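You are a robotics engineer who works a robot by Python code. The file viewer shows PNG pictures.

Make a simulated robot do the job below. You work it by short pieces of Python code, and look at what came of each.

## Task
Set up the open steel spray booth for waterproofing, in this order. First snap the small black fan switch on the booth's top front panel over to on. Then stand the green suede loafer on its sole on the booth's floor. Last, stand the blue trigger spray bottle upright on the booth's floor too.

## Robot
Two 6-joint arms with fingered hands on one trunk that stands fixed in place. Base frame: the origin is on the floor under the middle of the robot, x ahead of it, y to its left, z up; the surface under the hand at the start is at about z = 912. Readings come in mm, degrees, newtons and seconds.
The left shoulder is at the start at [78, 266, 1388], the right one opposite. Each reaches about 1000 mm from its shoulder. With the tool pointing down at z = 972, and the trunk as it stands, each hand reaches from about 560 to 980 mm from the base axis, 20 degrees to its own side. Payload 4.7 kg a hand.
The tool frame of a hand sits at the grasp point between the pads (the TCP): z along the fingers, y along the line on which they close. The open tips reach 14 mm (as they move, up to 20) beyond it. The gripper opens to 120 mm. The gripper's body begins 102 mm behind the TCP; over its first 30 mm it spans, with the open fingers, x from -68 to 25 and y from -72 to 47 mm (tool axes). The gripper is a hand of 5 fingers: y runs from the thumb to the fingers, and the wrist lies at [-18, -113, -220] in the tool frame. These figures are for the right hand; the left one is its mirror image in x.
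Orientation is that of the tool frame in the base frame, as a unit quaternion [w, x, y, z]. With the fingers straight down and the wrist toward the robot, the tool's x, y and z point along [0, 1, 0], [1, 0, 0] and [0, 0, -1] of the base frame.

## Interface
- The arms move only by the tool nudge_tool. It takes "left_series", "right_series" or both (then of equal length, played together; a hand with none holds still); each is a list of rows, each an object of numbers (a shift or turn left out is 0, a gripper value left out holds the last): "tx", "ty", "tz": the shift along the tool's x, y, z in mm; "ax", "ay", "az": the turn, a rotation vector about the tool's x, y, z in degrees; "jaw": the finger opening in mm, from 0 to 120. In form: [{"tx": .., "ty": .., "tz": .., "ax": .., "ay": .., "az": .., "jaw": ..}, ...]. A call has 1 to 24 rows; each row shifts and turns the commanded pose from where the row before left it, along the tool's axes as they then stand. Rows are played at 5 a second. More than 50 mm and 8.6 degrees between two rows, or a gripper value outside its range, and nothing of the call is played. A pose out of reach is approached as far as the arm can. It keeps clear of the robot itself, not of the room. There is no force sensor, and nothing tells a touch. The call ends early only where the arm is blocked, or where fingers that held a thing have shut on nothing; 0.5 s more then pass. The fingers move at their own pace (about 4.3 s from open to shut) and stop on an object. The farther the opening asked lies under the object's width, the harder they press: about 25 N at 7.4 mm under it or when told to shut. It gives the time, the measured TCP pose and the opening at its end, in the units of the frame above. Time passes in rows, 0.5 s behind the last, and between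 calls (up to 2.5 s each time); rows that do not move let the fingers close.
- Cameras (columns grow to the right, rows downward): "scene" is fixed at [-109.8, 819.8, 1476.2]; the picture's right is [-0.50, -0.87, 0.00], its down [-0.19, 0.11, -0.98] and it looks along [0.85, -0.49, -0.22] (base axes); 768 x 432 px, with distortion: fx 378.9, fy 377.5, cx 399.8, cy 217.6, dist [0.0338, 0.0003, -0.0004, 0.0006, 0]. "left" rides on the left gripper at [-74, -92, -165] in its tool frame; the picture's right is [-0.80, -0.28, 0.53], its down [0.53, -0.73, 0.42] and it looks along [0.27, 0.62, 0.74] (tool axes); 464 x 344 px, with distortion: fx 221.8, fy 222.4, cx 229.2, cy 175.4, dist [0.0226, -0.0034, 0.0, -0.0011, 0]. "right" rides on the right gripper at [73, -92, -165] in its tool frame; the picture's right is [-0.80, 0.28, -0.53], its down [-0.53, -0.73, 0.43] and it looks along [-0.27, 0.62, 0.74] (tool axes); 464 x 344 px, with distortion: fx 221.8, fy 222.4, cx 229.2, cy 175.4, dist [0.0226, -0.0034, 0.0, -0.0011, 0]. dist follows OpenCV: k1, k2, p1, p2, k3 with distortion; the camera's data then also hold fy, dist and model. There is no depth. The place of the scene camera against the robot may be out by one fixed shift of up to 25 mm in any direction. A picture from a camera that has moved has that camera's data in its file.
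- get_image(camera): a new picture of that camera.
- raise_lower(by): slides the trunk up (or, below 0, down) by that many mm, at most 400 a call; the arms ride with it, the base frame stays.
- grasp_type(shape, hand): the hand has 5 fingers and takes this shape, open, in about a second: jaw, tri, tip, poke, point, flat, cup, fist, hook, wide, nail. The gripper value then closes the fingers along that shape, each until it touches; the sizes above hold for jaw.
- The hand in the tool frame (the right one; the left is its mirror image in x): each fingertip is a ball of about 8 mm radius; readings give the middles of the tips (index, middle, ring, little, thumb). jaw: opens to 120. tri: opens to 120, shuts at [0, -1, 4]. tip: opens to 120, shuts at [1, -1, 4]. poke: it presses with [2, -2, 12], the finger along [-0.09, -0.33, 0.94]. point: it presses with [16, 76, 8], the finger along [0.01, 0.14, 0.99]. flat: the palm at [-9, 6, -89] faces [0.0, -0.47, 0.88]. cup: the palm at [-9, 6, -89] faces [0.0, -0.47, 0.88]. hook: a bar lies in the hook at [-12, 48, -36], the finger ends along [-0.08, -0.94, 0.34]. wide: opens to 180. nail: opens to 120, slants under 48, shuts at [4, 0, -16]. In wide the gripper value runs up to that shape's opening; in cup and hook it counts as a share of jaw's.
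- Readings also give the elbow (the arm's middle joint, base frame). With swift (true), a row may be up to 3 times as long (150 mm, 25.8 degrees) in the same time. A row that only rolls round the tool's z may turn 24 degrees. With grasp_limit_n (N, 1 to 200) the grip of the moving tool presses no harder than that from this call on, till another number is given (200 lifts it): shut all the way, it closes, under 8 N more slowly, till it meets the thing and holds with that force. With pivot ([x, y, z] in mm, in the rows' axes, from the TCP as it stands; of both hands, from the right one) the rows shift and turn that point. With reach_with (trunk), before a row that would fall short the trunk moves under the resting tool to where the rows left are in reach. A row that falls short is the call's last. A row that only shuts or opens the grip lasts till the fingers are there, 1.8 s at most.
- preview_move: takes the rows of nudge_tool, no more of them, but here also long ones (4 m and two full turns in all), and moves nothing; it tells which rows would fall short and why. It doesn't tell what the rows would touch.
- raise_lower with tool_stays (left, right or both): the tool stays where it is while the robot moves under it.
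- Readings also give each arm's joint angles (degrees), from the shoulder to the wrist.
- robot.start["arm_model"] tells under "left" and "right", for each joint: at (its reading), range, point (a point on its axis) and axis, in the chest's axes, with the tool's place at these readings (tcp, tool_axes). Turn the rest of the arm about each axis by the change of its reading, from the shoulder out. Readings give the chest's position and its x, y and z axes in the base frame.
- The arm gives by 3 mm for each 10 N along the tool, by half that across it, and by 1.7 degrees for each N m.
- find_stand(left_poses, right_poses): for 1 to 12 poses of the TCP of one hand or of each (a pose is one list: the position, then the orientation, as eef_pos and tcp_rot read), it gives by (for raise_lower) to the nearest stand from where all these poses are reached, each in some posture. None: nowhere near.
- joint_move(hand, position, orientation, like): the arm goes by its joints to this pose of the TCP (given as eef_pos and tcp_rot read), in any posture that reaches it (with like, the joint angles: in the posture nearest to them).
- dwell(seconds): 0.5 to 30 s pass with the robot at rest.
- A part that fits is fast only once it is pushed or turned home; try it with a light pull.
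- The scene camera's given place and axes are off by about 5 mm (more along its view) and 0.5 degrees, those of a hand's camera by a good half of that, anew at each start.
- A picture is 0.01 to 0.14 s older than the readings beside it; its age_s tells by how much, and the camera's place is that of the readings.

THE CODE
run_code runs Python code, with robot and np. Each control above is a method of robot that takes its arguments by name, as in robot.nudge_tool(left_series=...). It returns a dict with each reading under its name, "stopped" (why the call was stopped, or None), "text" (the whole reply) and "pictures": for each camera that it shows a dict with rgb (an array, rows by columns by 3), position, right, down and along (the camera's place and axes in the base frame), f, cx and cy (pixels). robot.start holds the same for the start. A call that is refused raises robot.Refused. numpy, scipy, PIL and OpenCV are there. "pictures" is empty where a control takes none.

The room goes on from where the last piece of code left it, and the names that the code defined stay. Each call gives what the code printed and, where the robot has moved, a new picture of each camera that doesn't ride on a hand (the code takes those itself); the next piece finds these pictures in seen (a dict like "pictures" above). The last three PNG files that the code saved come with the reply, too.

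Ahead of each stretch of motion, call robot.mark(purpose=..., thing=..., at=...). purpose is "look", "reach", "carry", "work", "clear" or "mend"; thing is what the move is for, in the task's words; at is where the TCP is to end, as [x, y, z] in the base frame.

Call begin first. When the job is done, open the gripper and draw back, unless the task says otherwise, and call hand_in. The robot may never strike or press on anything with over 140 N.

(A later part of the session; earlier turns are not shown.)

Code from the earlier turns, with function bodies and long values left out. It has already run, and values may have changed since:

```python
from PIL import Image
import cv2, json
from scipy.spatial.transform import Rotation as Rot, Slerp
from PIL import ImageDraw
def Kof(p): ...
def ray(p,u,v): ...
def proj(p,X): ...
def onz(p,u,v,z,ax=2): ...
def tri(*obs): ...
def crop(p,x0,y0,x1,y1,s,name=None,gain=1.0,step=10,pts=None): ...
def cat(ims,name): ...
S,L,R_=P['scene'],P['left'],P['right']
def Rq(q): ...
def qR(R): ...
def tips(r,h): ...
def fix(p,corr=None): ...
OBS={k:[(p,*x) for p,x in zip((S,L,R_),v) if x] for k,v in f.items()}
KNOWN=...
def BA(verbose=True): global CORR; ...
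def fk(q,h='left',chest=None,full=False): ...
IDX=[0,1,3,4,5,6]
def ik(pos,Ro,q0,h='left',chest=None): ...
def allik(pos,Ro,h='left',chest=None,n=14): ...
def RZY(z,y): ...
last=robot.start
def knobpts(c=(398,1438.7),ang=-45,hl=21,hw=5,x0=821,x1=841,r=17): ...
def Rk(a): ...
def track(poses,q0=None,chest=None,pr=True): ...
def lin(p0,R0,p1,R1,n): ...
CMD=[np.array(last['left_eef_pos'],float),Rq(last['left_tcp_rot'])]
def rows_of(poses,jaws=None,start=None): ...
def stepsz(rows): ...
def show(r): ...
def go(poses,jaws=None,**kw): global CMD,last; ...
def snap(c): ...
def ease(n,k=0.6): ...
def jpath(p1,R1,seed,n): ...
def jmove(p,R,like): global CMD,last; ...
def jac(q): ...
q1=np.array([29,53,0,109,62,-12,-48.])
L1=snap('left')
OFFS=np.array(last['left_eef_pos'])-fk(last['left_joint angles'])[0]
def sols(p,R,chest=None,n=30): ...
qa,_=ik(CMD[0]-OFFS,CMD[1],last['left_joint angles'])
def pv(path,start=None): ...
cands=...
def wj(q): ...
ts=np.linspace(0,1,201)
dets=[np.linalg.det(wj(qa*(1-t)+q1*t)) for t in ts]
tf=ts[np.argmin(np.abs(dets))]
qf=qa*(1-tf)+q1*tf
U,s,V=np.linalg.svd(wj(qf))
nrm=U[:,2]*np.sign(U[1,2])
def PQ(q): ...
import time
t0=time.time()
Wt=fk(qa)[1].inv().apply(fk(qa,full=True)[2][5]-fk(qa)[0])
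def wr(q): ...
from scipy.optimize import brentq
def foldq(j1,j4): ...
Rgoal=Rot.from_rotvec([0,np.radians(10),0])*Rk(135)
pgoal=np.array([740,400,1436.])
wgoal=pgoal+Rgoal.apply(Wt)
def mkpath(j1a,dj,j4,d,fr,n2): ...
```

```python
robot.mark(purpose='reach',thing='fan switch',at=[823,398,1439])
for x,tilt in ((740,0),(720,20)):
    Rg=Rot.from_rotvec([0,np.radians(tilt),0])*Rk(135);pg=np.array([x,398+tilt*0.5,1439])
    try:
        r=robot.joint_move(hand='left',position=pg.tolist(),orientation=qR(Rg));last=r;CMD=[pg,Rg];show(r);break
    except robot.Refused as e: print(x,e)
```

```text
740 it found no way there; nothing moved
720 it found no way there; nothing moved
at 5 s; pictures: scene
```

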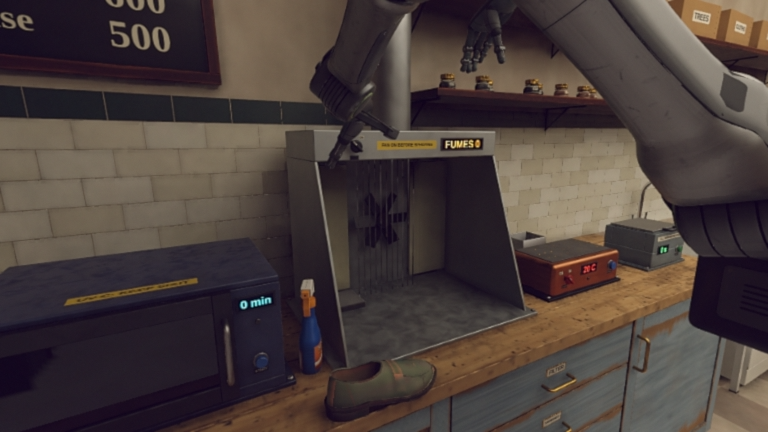

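```python
rs=np.random.RandomState(1);best={}
pK=np.array([770,398,1439.]);RK=Rk(135)
from scipy.optimize import minimize
def cost(x,m):
    q=np.zeros(7);q[IDX]=x;p,R,J=fk(q,full=True);p=p+OFFS
    c=np.linalg.norm(p-CMD[0])+np.linalg.norm(p-pK)+150*((R*CMD[1].inv()).magnitude()+(R*RK.inv()).magnitude())
    return c+0.5*max(0,m-(J[3][2]-p[2]))**2+20*max(0,q[1]-68)**2+0.5*max(0,p[0]-690)**2
G=[];x=np.array([30,68,105,70,-40,-20.])
for m in (-40,-10,20,50,90):
    x=minimize(cost,x,args=(m,),method='BFGS',options=dict(maxiter=60)).x;q=np.zeros(7);q[IDX]=x;p,R,J=fk(q,full=True)
    G.append(q);print(m,q.round(0),(p+OFFS).round(0),R.apply([0,0,1]).round(2),R.apply([0,1,0]).round(2),J[3].round(0),round(cost(x,m)))
```

```text
-40 [ 19.  68.   0. 114.  65. -35. -16.] [ 691.  450. 1296.] [ 0.76 -0.01 -0.65] [ 0.51 -0.62  0.6 ] [ 194.  657. 1254.] 449
-10 [ 14.  68.   0. 110.  72. -29. -27.] [ 690.  481. 1257.] [ 0.76 -0.01 -0.65] [ 0.51 -0.62  0.6 ] [ 170.  660. 1245.] 525
20 [  8.  68.   0. 108.  79. -24. -36.] [ 678.  502. 1220.] [ 0.76 -0.01 -0.65] [ 0.51 -0.62  0.6 ] [ 145.  662. 1237.] 605
50 [  3.  68.   0. 108.  84. -19. -43.] [ 655.  510. 1184.] [ 0.76 -0.01 -0.65] [ 0.51 -0.62  0.6 ] [ 115.  664. 1231.] 683
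90 [ -5.  68.   0. 109.  97. -13. -58.] [ 619.  519. 1140.] [ 0.76 -0.01 -0.65] [ 0.51 -0.62  0.6 ] [  75.  665. 1228.] 785
at 5 s; pictures: none, as the robot has not moved
```

```python
G=[];x=np.array([25,68,112,65,-35,-20.])
for m in (-90,-65,-45,-25,-5,15,35):
    x=minimize(cost,x,args=(m,),method='BFGS',options=dict(maxiter=60)).x;q=np.zeros(7);q[IDX]=x;G.append(q)
robot.mark(purpose='reach',thing='fan switch',at=[823,398,1439])
for q in G:
    p,R=PQ(q);pp=np.array([PQ(qa*(1-t)+q*t)[0] for t in np.linspace(0,1,11)])
    print(q.round(0),p.round(0),fk(q,full=True)[2][3].round(0),pp.min(0).round(0),pp.max(0).round(0))
    if p[2]<1200: break
    try:
        r=jmove(p,R,q);print('ok');break
    except robot.Refused as e: print(e)
```

```text
[ 30.  68.   0. 117.  62. -46.  -7.] [ 691.  411. 1373.] [ 242.  648. 1281.] [ 655.  411. 1373.] [ 691.  540. 1452.]
it found no way there; nothing moved
[ 24.  68.   0. 116.  62. -40. -11.] [ 691.  429. 1333.] [ 216.  653. 1265.] [ 654.  429. 1333.] [ 691.  546. 1452.]
it found no way there; nothing moved
[ 20.  68.   0. 114.  64. -36. -15.] [ 691.  446. 1303.] [ 198.  656. 1256.] [ 654.  446. 1303.] [ 691.  553. 1452.]
it found no way there; nothing moved
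[ 16.  68.   0. 112.  68. -31. -21.] [ 690.  465. 1276.] [ 181.  658. 1249.] [ 656.  465. 1276.] [ 690.  563. 1452.]
t 8.9 stopped None pos [689.7, 465.2, 1275.7] z [ 0.76  -0.007 -0.65 ] y [ 0.506 -0.621  0.599] gap 119.8 q [15.9, 68.6, 0.0, 112.0, 67.8, -31.0, -20.5] chest [5.2, 4.4, 1387.2]
  err [-0.7  0.  -0.6] [-0.2 -0.   0.1] tips [[-6.6, 67.7, 4.2], [12.5, 67.5, 5.9], [32.7, 69.7, 0.7], [51.8, 66.8, -21.9], [0.7, -69.6, 3.1]]
ok
at 9 s; pictures: scene
```

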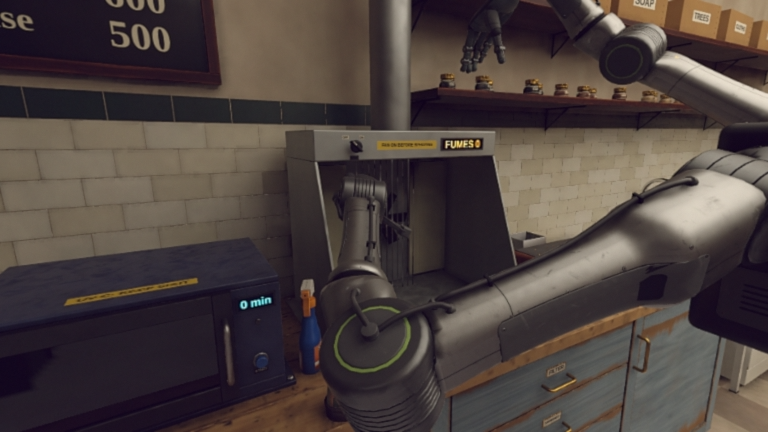

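```python
L2=snap('left');st2=last
OFFS=np.array(last['left_eef_pos'])-fk(last['left_joint angles'])[0];print(OFFS)
path=jpath([775,398,1439],Rk(135),[32,50,0,105,73,-13,-61],12)
t=pv(path+lin([775,398,1439],Rk(135),[823,398,1439],Rk(135),2)+[([823,398,1439],Rk(135+d)) for d in (20,40,60,80,100)]);print(t,stepsz(rows_of(path)))
if 'short' not in t:
    go(path,36)
    L3=snap('left');st3=last
    crop(fix(L3),0,0,464,344,3,'b.png',gain=1.5,step=20,pts=tips(last,'left'))
crop(fix(L2),0,0,464,344,3,'a.png',gain=1.5,step=20)
```

```text
[ 4.412  1.92  -5.316]
every row is in reach (np.float64(21.369972111131226), np.float64(4.51859006389484))
t 12.5 stopped None pos [775.2, 398.0, 1438.4] z [ 1.    -0.001 -0.001] y [ 0.001 -0.707  0.708] gap 35.1 q [31.6, 50.8, 0.0, 104.6, 74.4, -12.8, -62.5] chest [6.1, 4.1, 1385.6]
  err [ 0.2 -0.  -0.6] [-0.   0.1 -0. ] tips [[-6.9, 26.1, 5.2], [13.2, 26.3, 4.7], [32.2, 26.4, 0.1], [50.9, 28.8, -14.0], [0.1, -27.2, 4.0]]
at 12 s; pictures: scene, b.png, a.png
```

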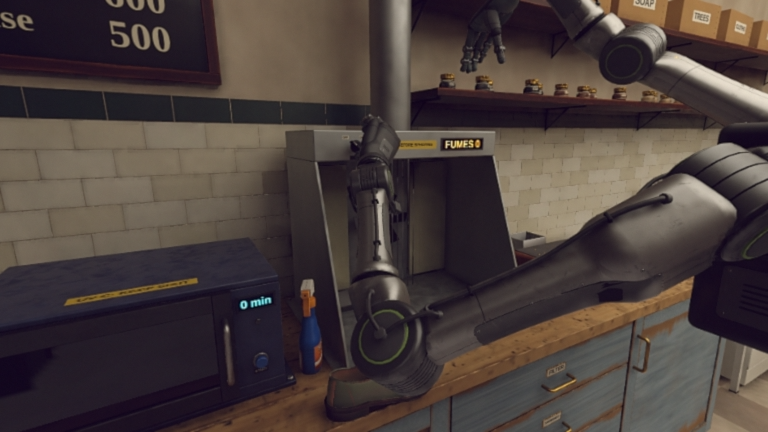

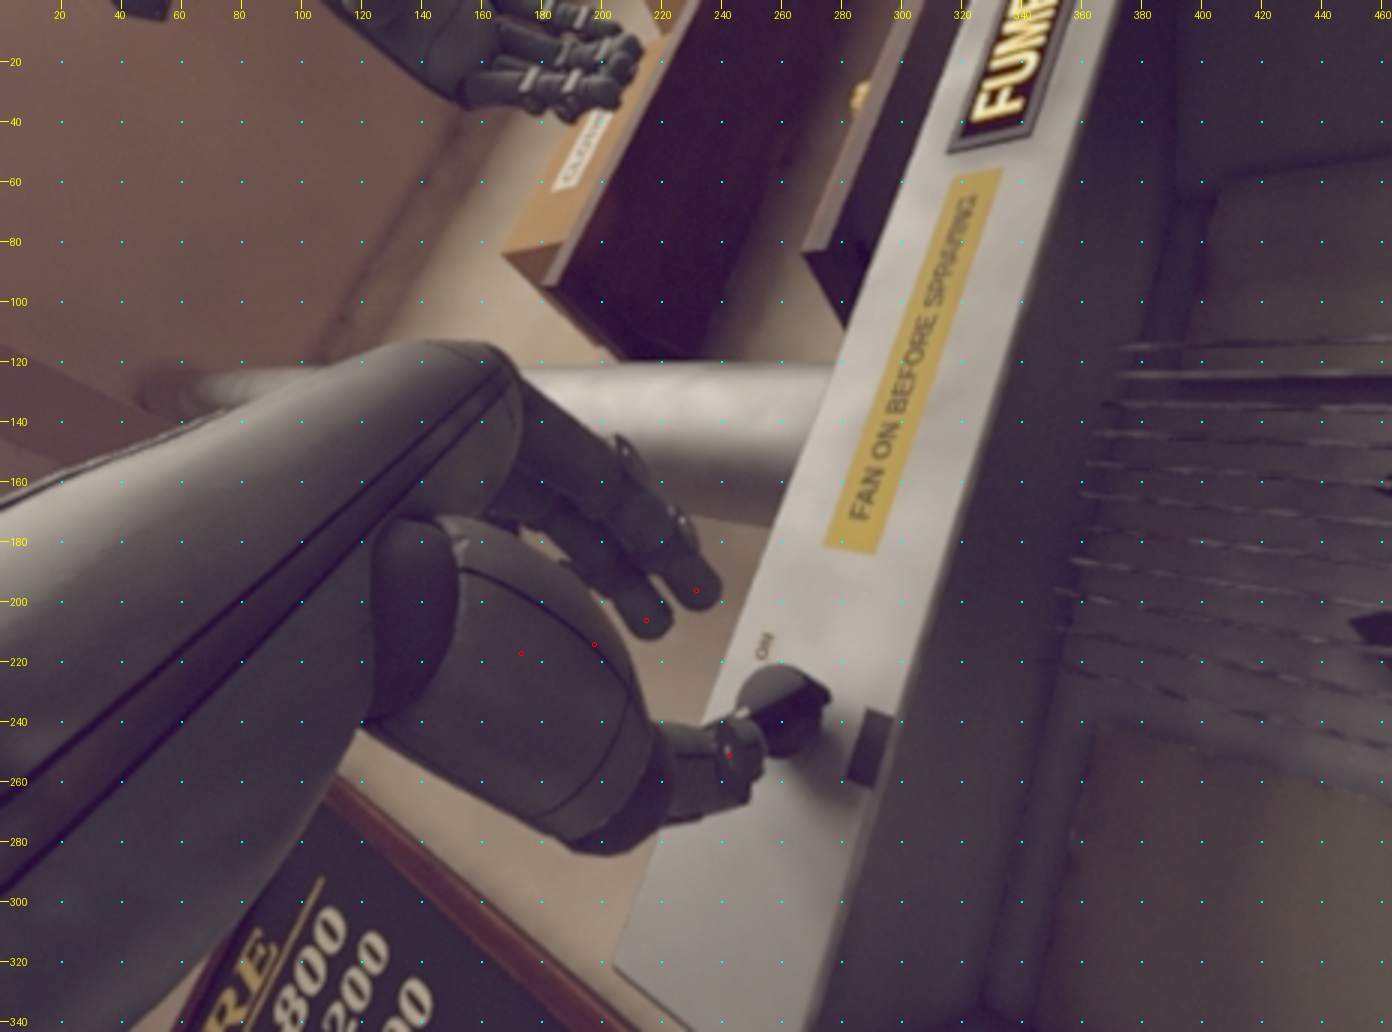

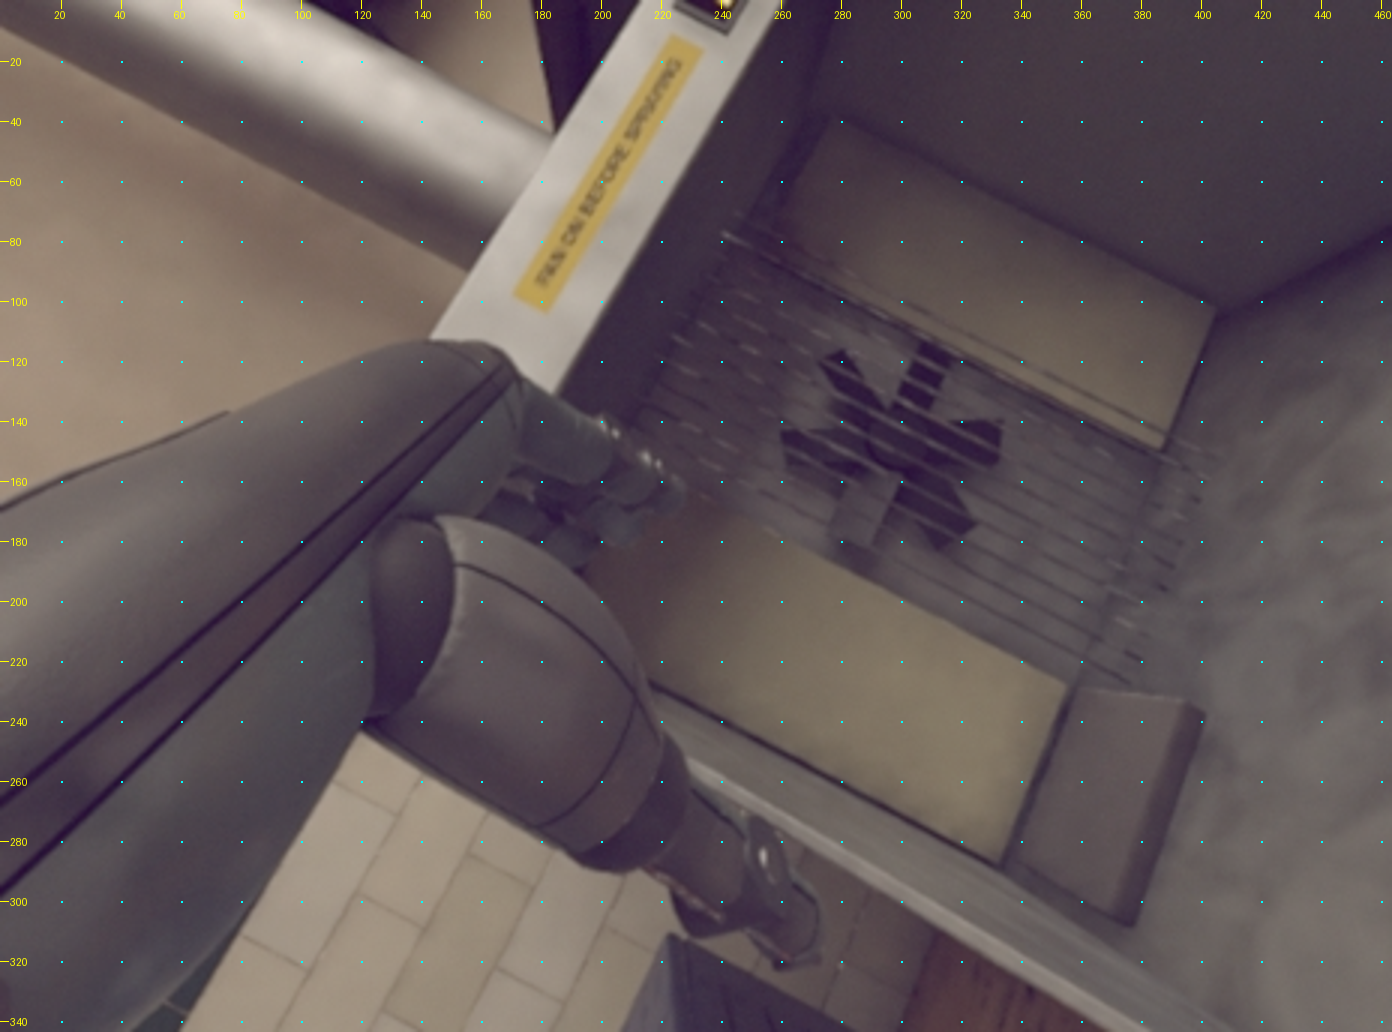

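```python
OBS['yl_tl']+=[(L1,266.7,131),(L2,170,98.3),(L3,273.3,181.5)]
OBS['yl_bl']+=[(L1,278.3,137),(L2,181.3,104),(L3,290.7,184.5)]
OBS['yl_tr']+=[(L1,312.3,45),(L2,223.3,10.7),(L3,317.3,58.7)]
OBS['yl_br']+=[(L1,321.3,51.3),(L2,234,16.3),(L3,333.7,55.3)]
OBS['ON']+=[(L1,251.3,150),(L3,254,214.7)]
OBS['OFF']+=[(L1,239,173.5)]
OBS['top_l']+=[(L1,208,212.5),(L3,203.3,322)]
OBS['bot_l']+=[(L1,249,235)]
KNOWN+=[(L3,tips(st3,'left')[0],(231.5,195),1.0),(L3,tips(st3,'left')[1],(215.3,205),1.0)]
X=BA()
kp=knobpts(hl=20,hw=3,x1=836,r=15)
cat([crop(fix(L1),235,140,285,190,12,gain=1.8,pts=kp),crop(fix(L3),230,205,290,265,10,gain=1.8,pts=kp)],'a.png')
cat([crop(fix(L1),235,140,285,190,12,gain=1.8),crop(fix(L3),230,205,290,265,10,gain=1.8)],'b.png')
```

```text
{'scene': array([ 1.48,  5.71, 12.27,  0.25,  0.37,  0.18]), 'left': array([ 1.05,  2.32,  2.89, -0.02, -0.19,  0.3 ]), 'right': array([-2.22, -0.42,  1.02,  0.1 ,  0.  , -0.04])} 21.851155417087526
OFF [ 849.9  422.1 1463.4] [0.0, 0.5, 0.1, 0.3]
ON [ 849.8  375.4 1463. ] [0.1, 0.3, 0.2, 0.8, 0.2]
white_c [ 821.3  407.7 1447.9] [0.1, 0.1, 0.1]
white_tip [ 821.3  412.8 1452.7] [0.0, 0.1, 0.0]
white_in [ 821.2  402.7 1442.8] [0.2, 0.2, 0.2]
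yl_tl [ 849.9  329.4 1453.2] [0.4, 0.1, 0.4, 0.7, 0.8, 0.3]
yl_bl [ 849.4  329.2 1429.9] [0.4, 0.5, 0.2, 0.5, 0.4, 0.1]
pad_fr [955.2 328.9 932.1] [0.5, 0.8, 0.2]
pad_fl [953.6 479.6 936.6] [0.1, 0.1]
yl_tr [ 849.7  130.  1452.8] [0.3, 0.2, 1.5, 0.2, 0.2]
yl_br [ 849.8  130.1 1430.1] [0.4, 1.0, 0.3, 0.2, 0.1]
top_l [ 853.   506.1 1479.7] [0.3, 0.5, 0.4, 0.7]
top_lb [1132.3  505.3 1480.1] [0.1, 0.1]
bot_l [ 855.8  506.1 1401.8] [0.4, 0.4, 0.6]
wall_r_foot [ 672.  -101.2  915.9] [0.3, 0.3]
plate_fr [ 650.1 -135.7  911.1] [0.4, 0.2]
back_r [1102.3 -102.3  923.4] [0.1, 0.1]
strap [533.9 446.7 956.1] [0.1, 0.2]
bolt [707.7 635.5 915.3] [0.2, 0.3]
nozzle [ 694.7  596.3 1115.9] [0.2, 0.4]
at 12 s; pictures: a.png, b.png
```

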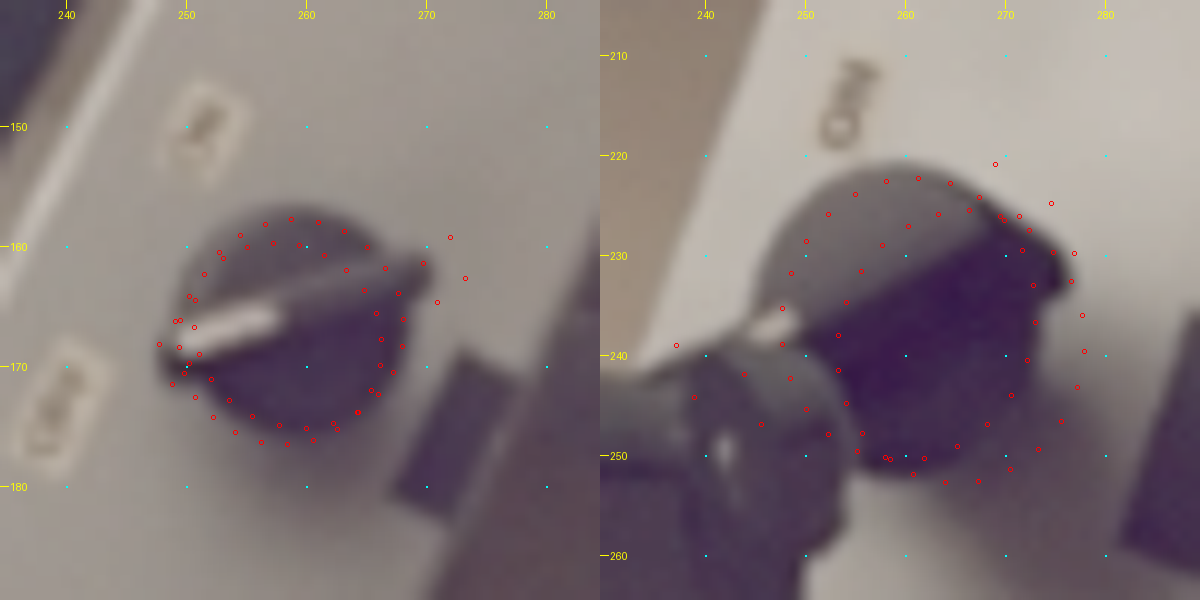

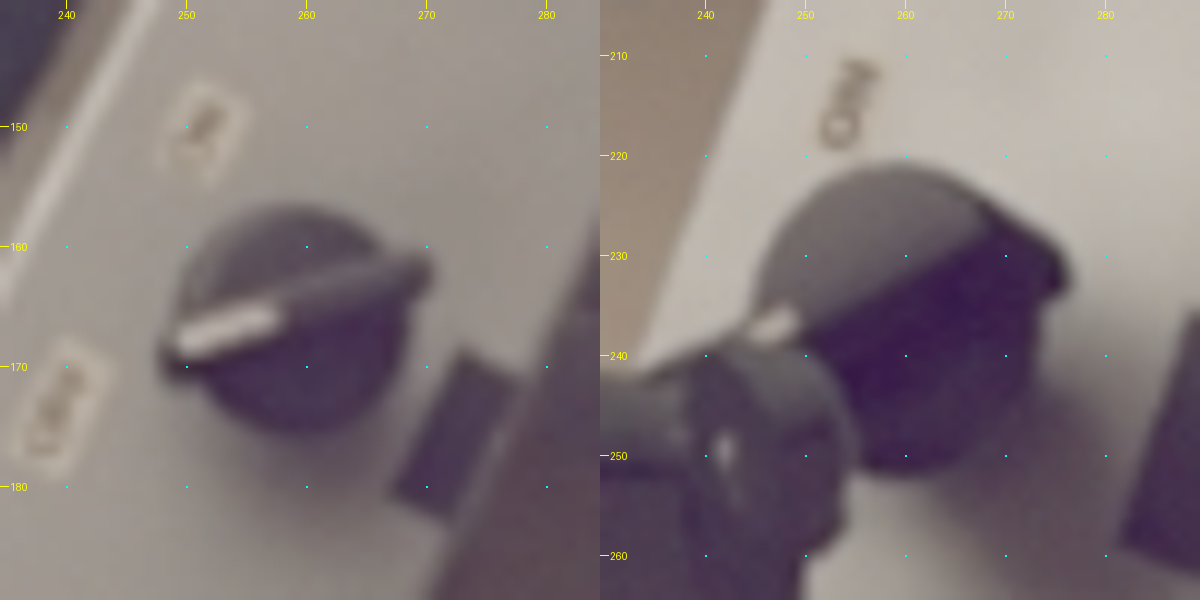

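```python
print(tri((fix(L3),259.2,236.3),(fix(L1),258.8,165.8),(fix(S),355.9,146),(fix(L),235.5,85.3)))
print('bar tail front',tri((fix(L3),269.5,227.5),(fix(L1),269.7,162),(fix(R_),27,107.5),(fix(L),243.5,88.5)))
kp=knobpts(c=(398.7,1439.3),hl=18.5,hw=2.5,x0=821.5,x1=840,r=15)[:32]
cat([crop(fix(L),215,65,255,105,11,gain=1.8,pts=kp),crop(fix(R_),0,65,50,115,9,gain=2.2,pts=kp),crop(fix(L3),230,205,290,265,8,gain=1.8,pts=kp)],'a.png')
```

```text
(array([ 834.9,  398.2, 1439.5]), [0.6, 0.9, 0.1, 0.5])
bar tail front (array([ 825. ,  386.9, 1426.5]), [0.7, 1.3, 0.4, 1.0])
at 12 s; pictures: a.png
```

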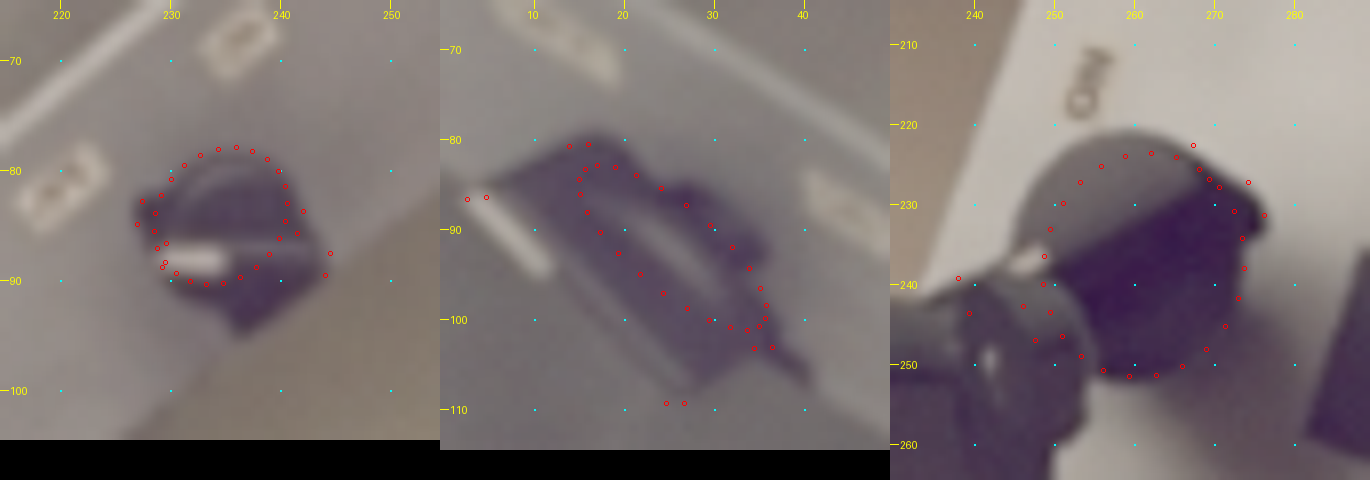

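```python
KC=np.array([831.5,398.4,1439.4])
def kpose(a,back=0): return KC-Rk(a).apply([1.5,0,back]),Rk(a)
robot.mark(purpose='reach',thing='fan switch',at=kpose(135)[0].tolist())
go([kpose(135,b) for b in (45,30,17,8,2,0)],44)
go([kpose(135)],0,grasp_limit_n=18)
L4=snap('left')
crop(fix(L4),170,160,320,300,7,'a.png',gain=1.8,pts=tips(last,'left'))
```

```text
t 14.0 stopped None pos [831.1, 396.4, 1438.8] z [ 1.    -0.002 -0.001] y [-0.001 -0.707  0.707] gap 42.6 q [38.1, 45.4, 0.0, 93.9, 91.4, -16.4, -84.9] chest [6.6, 3.9, 1385.6]
  err [-0.4 -0.9  0.5] [ 0.   0.  -0.1] tips [[-6.7, 30.0, 5.1], [13.1, 30.0, 4.7], [33.6, 31.0, -0.4], [51.3, 33.3, -14.6], [0.4, -31.1, 3.5]]
t 16.5 stopped None pos [832.5, 396.6, 1437.9] z [ 1.    -0.002 -0.002] y [-0.    -0.705  0.709] gap 22.3 q [38.1, 45.4, 0.0, 94.0, 90.8, -16.4, -84.3] chest [7.4, 2.8, 1387.9]
  err [ 1.  -0.7 -0.4] [-0.2  0.1 -0.1] tips [[-7.1, 18.0, 5.3], [13.0, 17.8, 4.7], [33.2, 12.9, -0.1], [50.6, 15.1, -14.1], [0.1, -25.2, 2.7]]
at 17 s; pictures: scene, a.png
```

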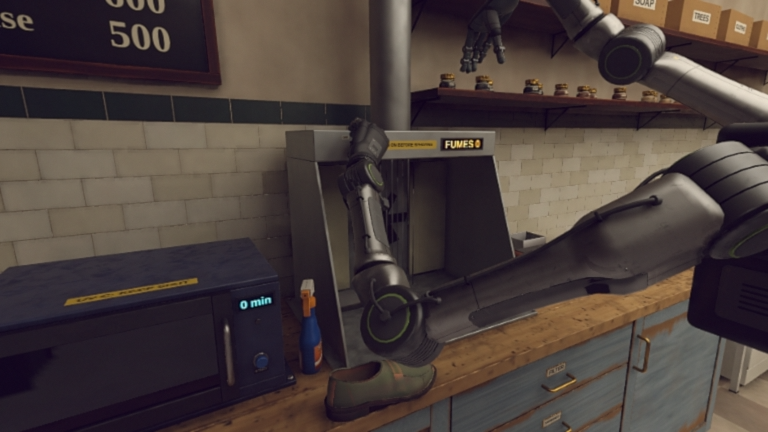

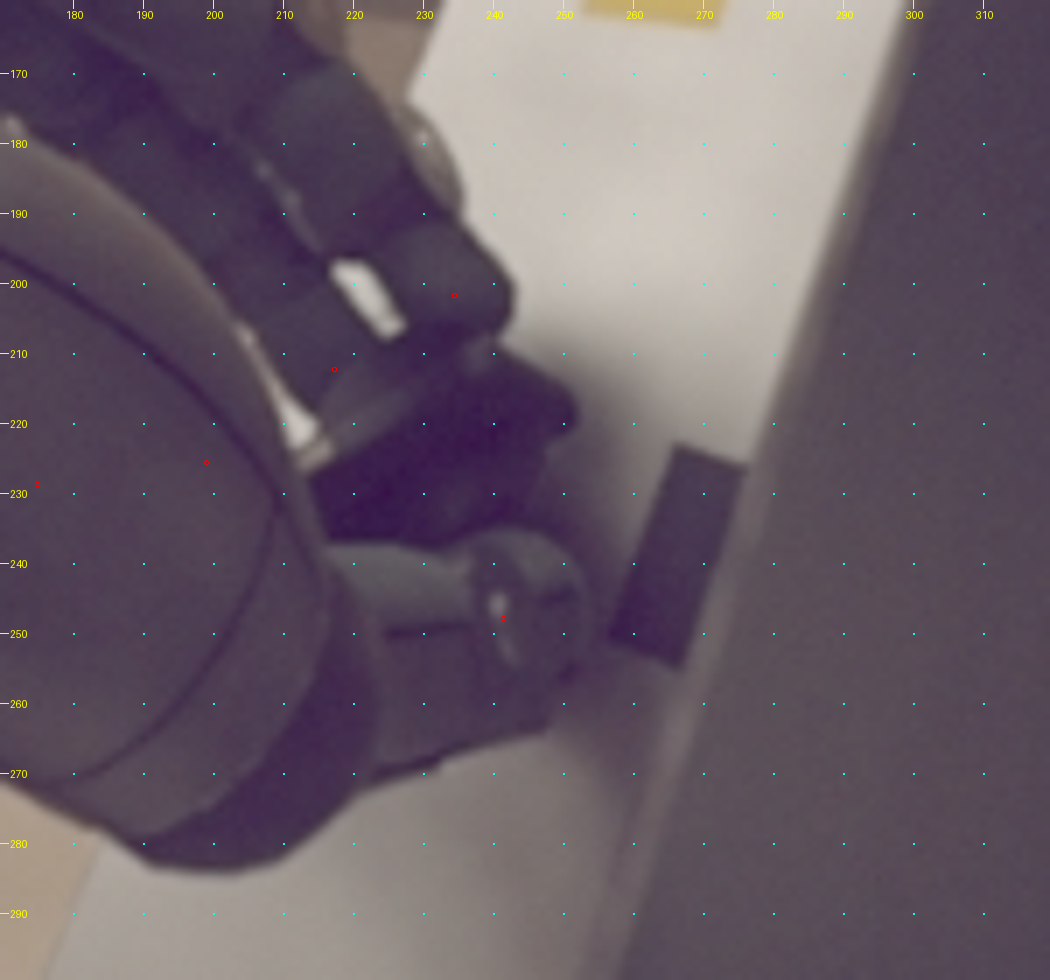

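```python
AX=np.array([831.5,399.8,1438.8]);pc,Rc=CMD
path=[]
for t in ease(12,0.2):
    Rr=Rot.from_rotvec([np.radians(91*t),0,0]);path.append((AX+Rr.apply(pc-AX),Rr*Rc))
print(stepsz(rows_of(path)))
robot.mark(purpose='work',thing='fan switch',at=path[-1][0].tolist())
go(path)
L5=snap('left');S5=snap('scene')
crop(fix(L5),0,0,464,344,3,'a.png',gain=1.8,step=20)
crop(fix(S5),300,100,520,280,5,'b.png',gain=1.5,step=20)
```

```text
(np.float64(0.3632304204728614), np.float64(8.320601851851858))
t 19.4 stopped None pos [832.4, 401.6, 1434.0] z [ 1.     0.005 -0.004] y [ 0.    -0.7   -0.714] gap 21.7 q [54.3, 48.9, 0.0, 93.5, 63.6, -77.8, -129.6] chest [10.0, 4.2, 1387.1]
  err [ 0.9  1.3 -2.3] [-0.4  0.2  0.3] tips [[-7.1, 18.0, 5.3], [13.0, 17.8, 4.7], [33.2, 12.9, -0.1], [50.6, 15.1, -14.1], [-0.3, -23.9, 2.9]]
at 20 s; pictures: scene, a.png, b.png
```

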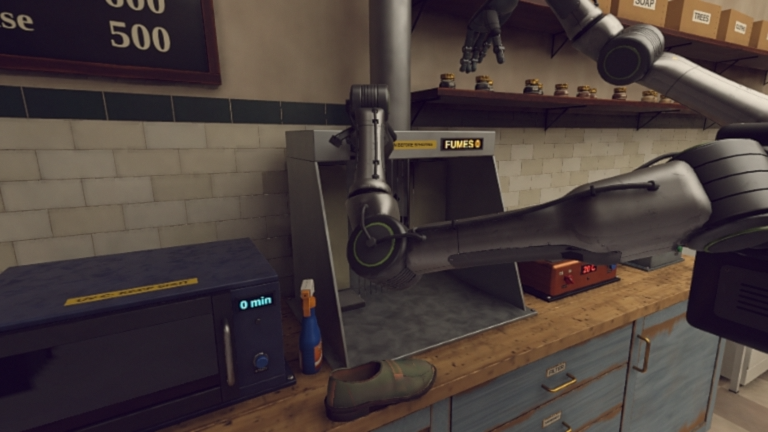

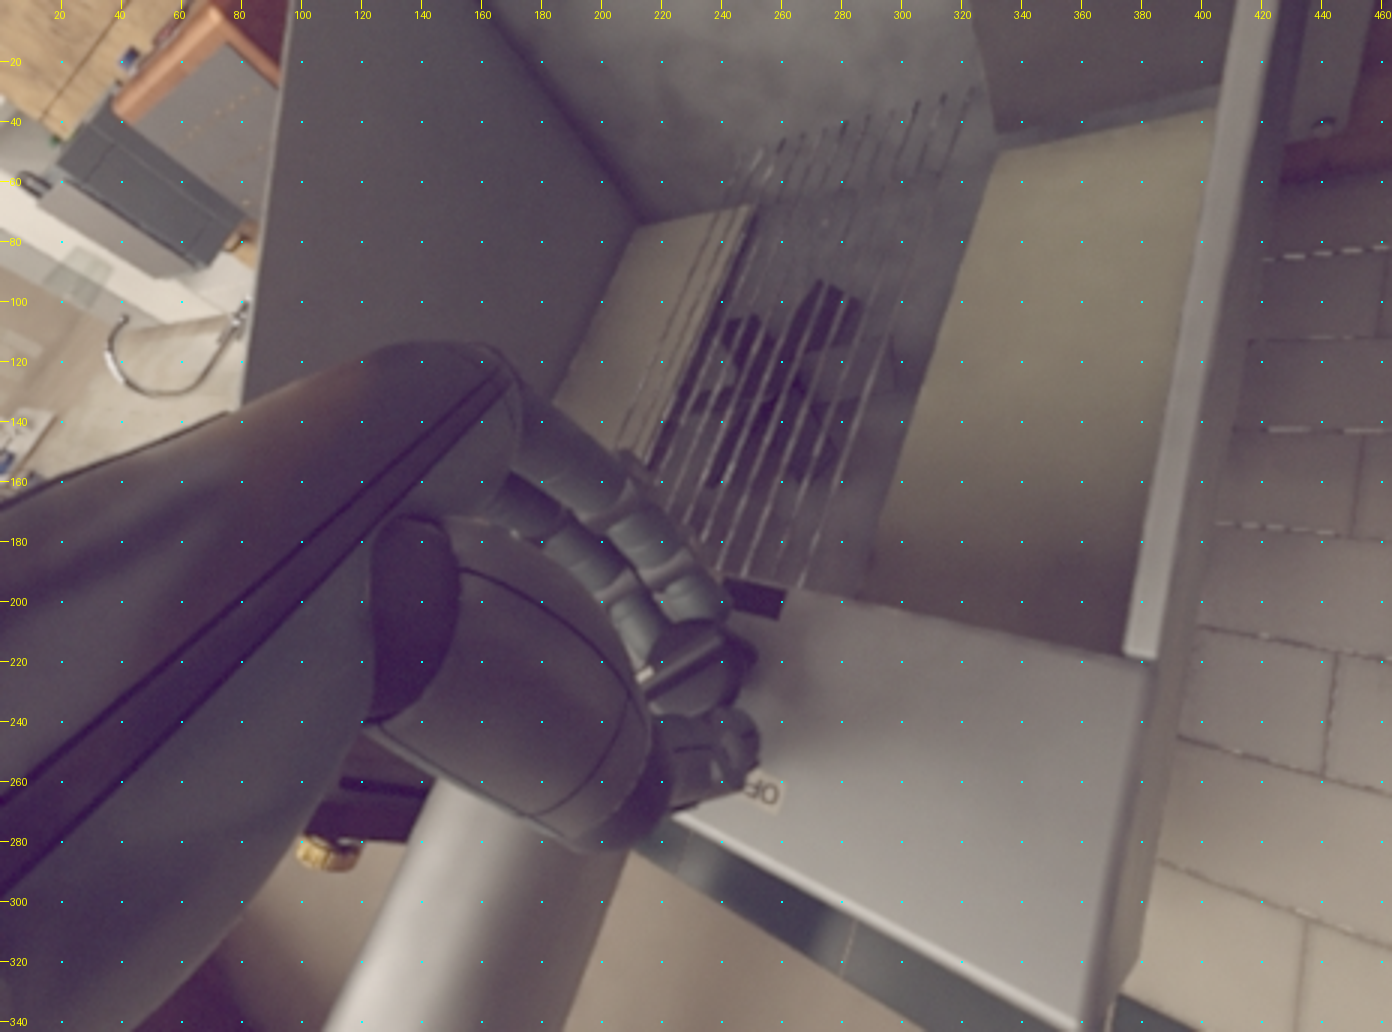

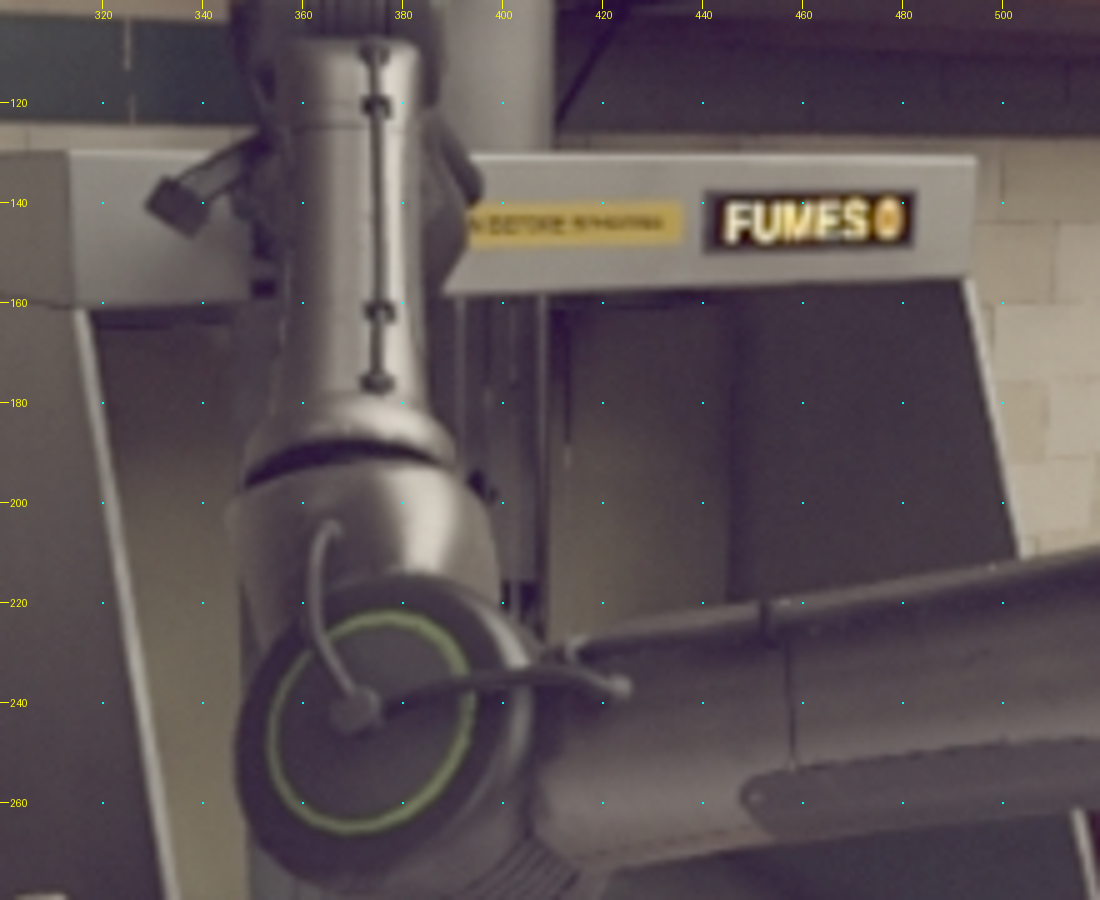

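```python
L6=snap('left')
cat([crop(L5,200,70,320,200,5,gain=1.8),crop(L6,200,70,320,200,5,gain=1.8)],'a.png')
def ortho(p,z,x0,x1,y0,y1,s=3,gain=1.5,step=20):
    xs=np.arange(x1,x0,-1/s);ys=np.arange(y1,y0,-1/s);Xg,Yg=np.meshgrid(xs,ys,indexing='ij')
    uv=proj(p,np.stack([Xg.ravel(),Yg.ravel(),np.full(Xg.size,z)],1)).reshape(*Xg.shape,2).astype(np.float32)
    a=cv2.remap(p['rgb'],uv[...,0],uv[...,1],cv2.INTER_CUBIC);a=((a/255.)**(1/gain)*255).astype(np.uint8)
    im=Image.fromarray(a);d=ImageDraw.Draw(im)
    for x in range((x0//step+1)*step,x1,step):
        d.text((0,(x1-x)*s-5),str(x),fill='yellow')
        for y in range((y0//step+1)*step,y1,step):
            d.rectangle([(y1-y)*s-1,(x1-x)*s-1,(y1-y)*s,(x1-x)*s],fill='cyan')
    for y in range((y0//step+1)*step,y1,step): d.text(((y1-y)*s-8,0),str(y),fill='yellow')
    return im
def vcat(ims,name):
    W=max(i.width for i in ims);H=sum(i.height for i in ims);o=Image.new('RGB',(W,H));y=0
    for i in ims:o.paste(i,(0,y));y+=i.height
    o.save(name)
Sf,Lf=fix(S),fix(L)
vcat([ortho(Lf,928,480,640,290,640),ortho(Lf,980,480,640,290,640)],'b.png')
for n,a,b in [('throat',(380,365),(314.3,248.5)),('heel top',(330,377),(283,258.5)),('toe',(433,367),(359,230)),('strap top',(388,361),(321,240))]:
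    print(n,tri((Sf,*a),(Lf,*b)))
```

```text
throat (array([554.6, 479.5, 980.6]), [0.3, 0.3])
heel top (array([569.9, 586.6, 980.9]), [0.1, 0.1])
toe (array([560.3, 334.6, 923.3]), [0.2, 0.2])
strap top (array([571.7, 449.6, 970.5]), [0.6, 0.6])
at 22 s; pictures: a.png, b.png
```

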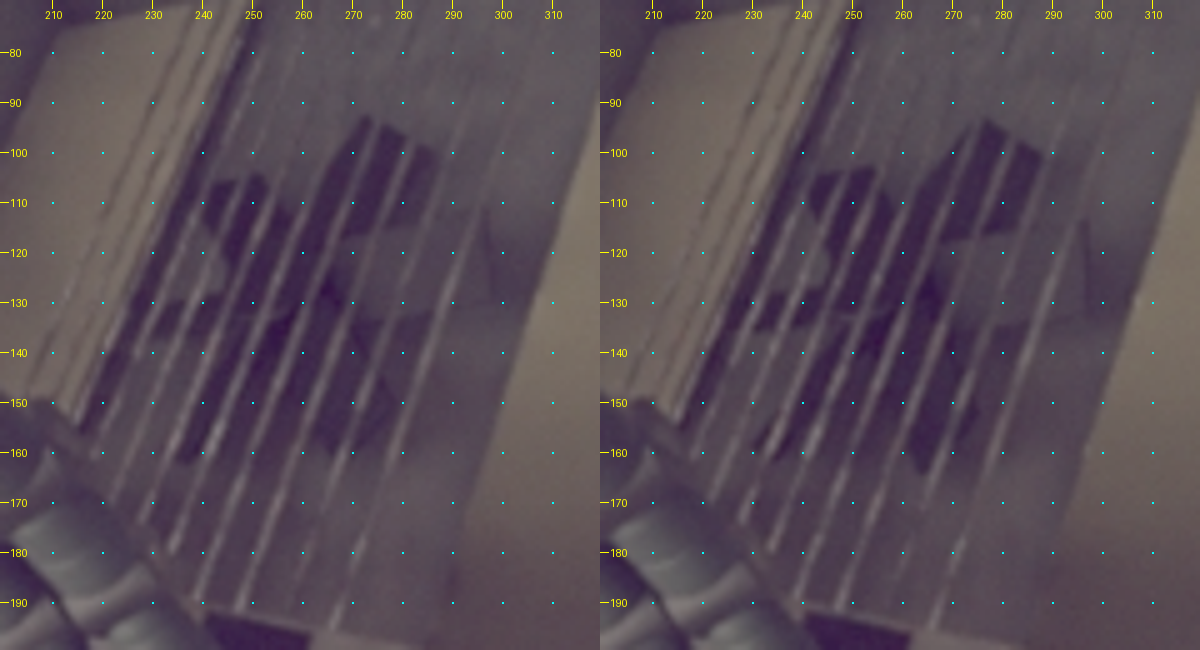

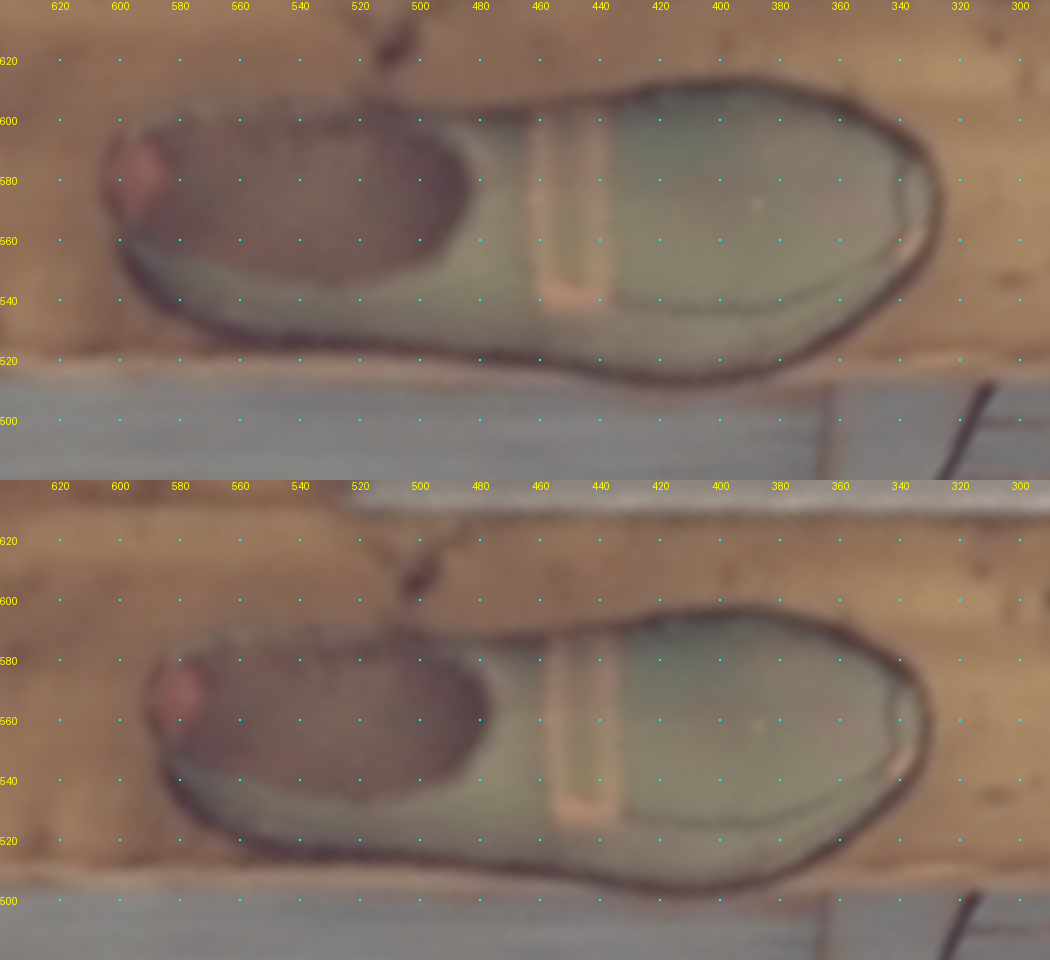

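```python
RD=RZY([0,0,-1],[1,0,0])
pc,Rc=CMD
pb=pc+np.array([-45,0,0])
qb,_=ik(pb-OFFS,Rc,last['left_joint angles']);qe,_=ik(np.array([562,465,1050])-OFFS,RD,[6,44,0,112,37,-76,17]);print(qb,qe)
def camat(p,R):
    st=robot.start;R0=Rq(st['left_tcp_rot']);c=fix(L);q=dict(c);D=R*R0.inv()
    q['position']=np.array(p)+D.apply(c['position']-np.array(st['left_eef_pos']))
    for k in('right','down','along'):q[k]=D.apply(c[k])
    return q
for t in np.linspace(0,1,11):
    p,R=PQ(qb*(1-t)+qe*t);print(round(t,1),p.round(0),R.apply([0,0,1]).round(2),R.apply([0,1,0]).round(2),proj(camat(p,R),[[725,582,915],[725,582,1125],[563,465,950]]).round(0).tolist())
```

```text
[  50.476   53.797    0.     102.293   67.001  -77.836 -123.448] [ 10.325  53.675   0.    120.788  44.694 -83.545  27.3  ]
0.0 [ 786.  400. 1436.] [ 1. -0. -0.] [-0.   -0.69 -0.72] [[574.0, -335.0], [626.0, -267.0], [295.0, -146.0]]
0.1 [ 776.  418. 1385.] [ 0.98  0.14 -0.16] [ 0.02 -0.81 -0.59] [[655.0, -177.0], [654.0, -55.0], [471.0, -308.0]]
0.2 [ 761.  433. 1335.] [ 0.92  0.25 -0.31] [ 0.09 -0.89 -0.46] [[644.0, -2.0], [589.0, 128.0], [640.0, -286.0]]
0.3 [ 741.  446. 1288.] [ 0.82  0.34 -0.47] [ 0.2  -0.93 -0.32] [[579.0, 134.0], [493.0, 243.0], [692.0, -128.0]]
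0.4 [ 718.  455. 1243.] [ 0.69  0.39 -0.61] [ 0.34 -0.92 -0.2 ] [[497.0, 220.0], [395.0, 303.0], [650.0, 37.0]]
0.5 [ 693.  462. 1202.] [ 0.55  0.4  -0.73] [ 0.49 -0.87 -0.1 ] [[417.0, 265.0], [307.0, 323.0], [571.0, 154.0]]
0.6 [ 666.  466. 1165.] [ 0.4   0.37 -0.83] [ 0.65 -0.76 -0.03] [[347.0, 281.0], [234.0, 315.0], [487.0, 224.0]]
0.7 [ 639.  467. 1131.] [ 0.27  0.31 -0.91] [ 0.79 -0.62  0.02] [[289.0, 277.0], [175.0, 289.0], [413.0, 257.0]]
0.8 [ 612.  467. 1100.] [ 0.15  0.23 -0.96] [ 0.9  -0.43  0.04] [[245.0, 258.0], [130.0, 248.0], [352.0, 267.0]]
0.9 [ 586.  466. 1074.] [ 0.06  0.12 -0.99] [ 0.97 -0.22  0.03] [[213.0, 231.0], [99.0, 197.0], [306.0, 260.0]]
1.0 [ 562.  465. 1050.] [ 0. -0. -1.] [ 1. -0.  0.] [[195.0, 197.0], [83.0, 137.0], [273.0, 244.0]]
at 22 s; pictures: none, as the robot has not moved
```

```python
robot.mark(purpose='clear',thing='fan switch',at=pb.tolist())
go([(pc,Rc),(pc+[-8,0,0],Rc),(pc+[-26,0,0],Rc),(pb,Rc)],[44,120,120,120])
robot.mark(purpose='reach',thing='green suede loafer',at=[562,465,942])
path=[PQ(qb*(1-t)+qe*t) for t in 0.48*ease(10,0.2)];print(stepsz(rows_of(path)),pv(path))
go(path,120)
L7=snap('left');st7=last;S7=snap('scene')
crop(fix(L7),0,0,464,344,3,'a.png',gain=1.5,step=20)
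crop(fix(S7),300,100,520,280,5,'b.png',gain=1.5,step=20)
```

```text
t 25.5 stopped None pos [786.4, 401.4, 1435.2] z [ 1.     0.002 -0.002] y [ 0.    -0.696 -0.718] gap 114.2 q [50.4, 53.5, 0.0, 102.0, 66.6, -77.8, -123.8] chest [6.3, 3.3, 1387.3]
  err [-0.1  1.1 -1.1] [-0.1  0.1  0.1] tips [[-6.9, 66.5, 4.7], [12.0, 67.8, 4.9], [33.2, 68.9, 1.4], [51.6, 63.1, -20.0], [-0.8, -68.7, 2.3]]
(np.float64(28.134038018946367), np.float64(8.075992348331583)) every row is in reach
t 29.0 stopped None pos [694.1, 461.8, 1211.2] z [ 0.578  0.398 -0.713] y [ 0.458 -0.881 -0.12 ] gap 114.2 q [31.0, 53.6, 0.0, 111.1, 56.2, -80.5, -51.5] chest [6.6, 4.6, 1387.7]
  err [-0.4  1.9 -0.2] [-0.1  0.2 -0. ] tips [[-6.9, 66.5, 4.7], [12.0, 67.8, 4.9], [33.2, 68.9, 1.4], [51.6, 63.1, -20.0], [-0.8, -68.7, 2.3]]
at 30 s; pictures: scene, a.png, b.png
```

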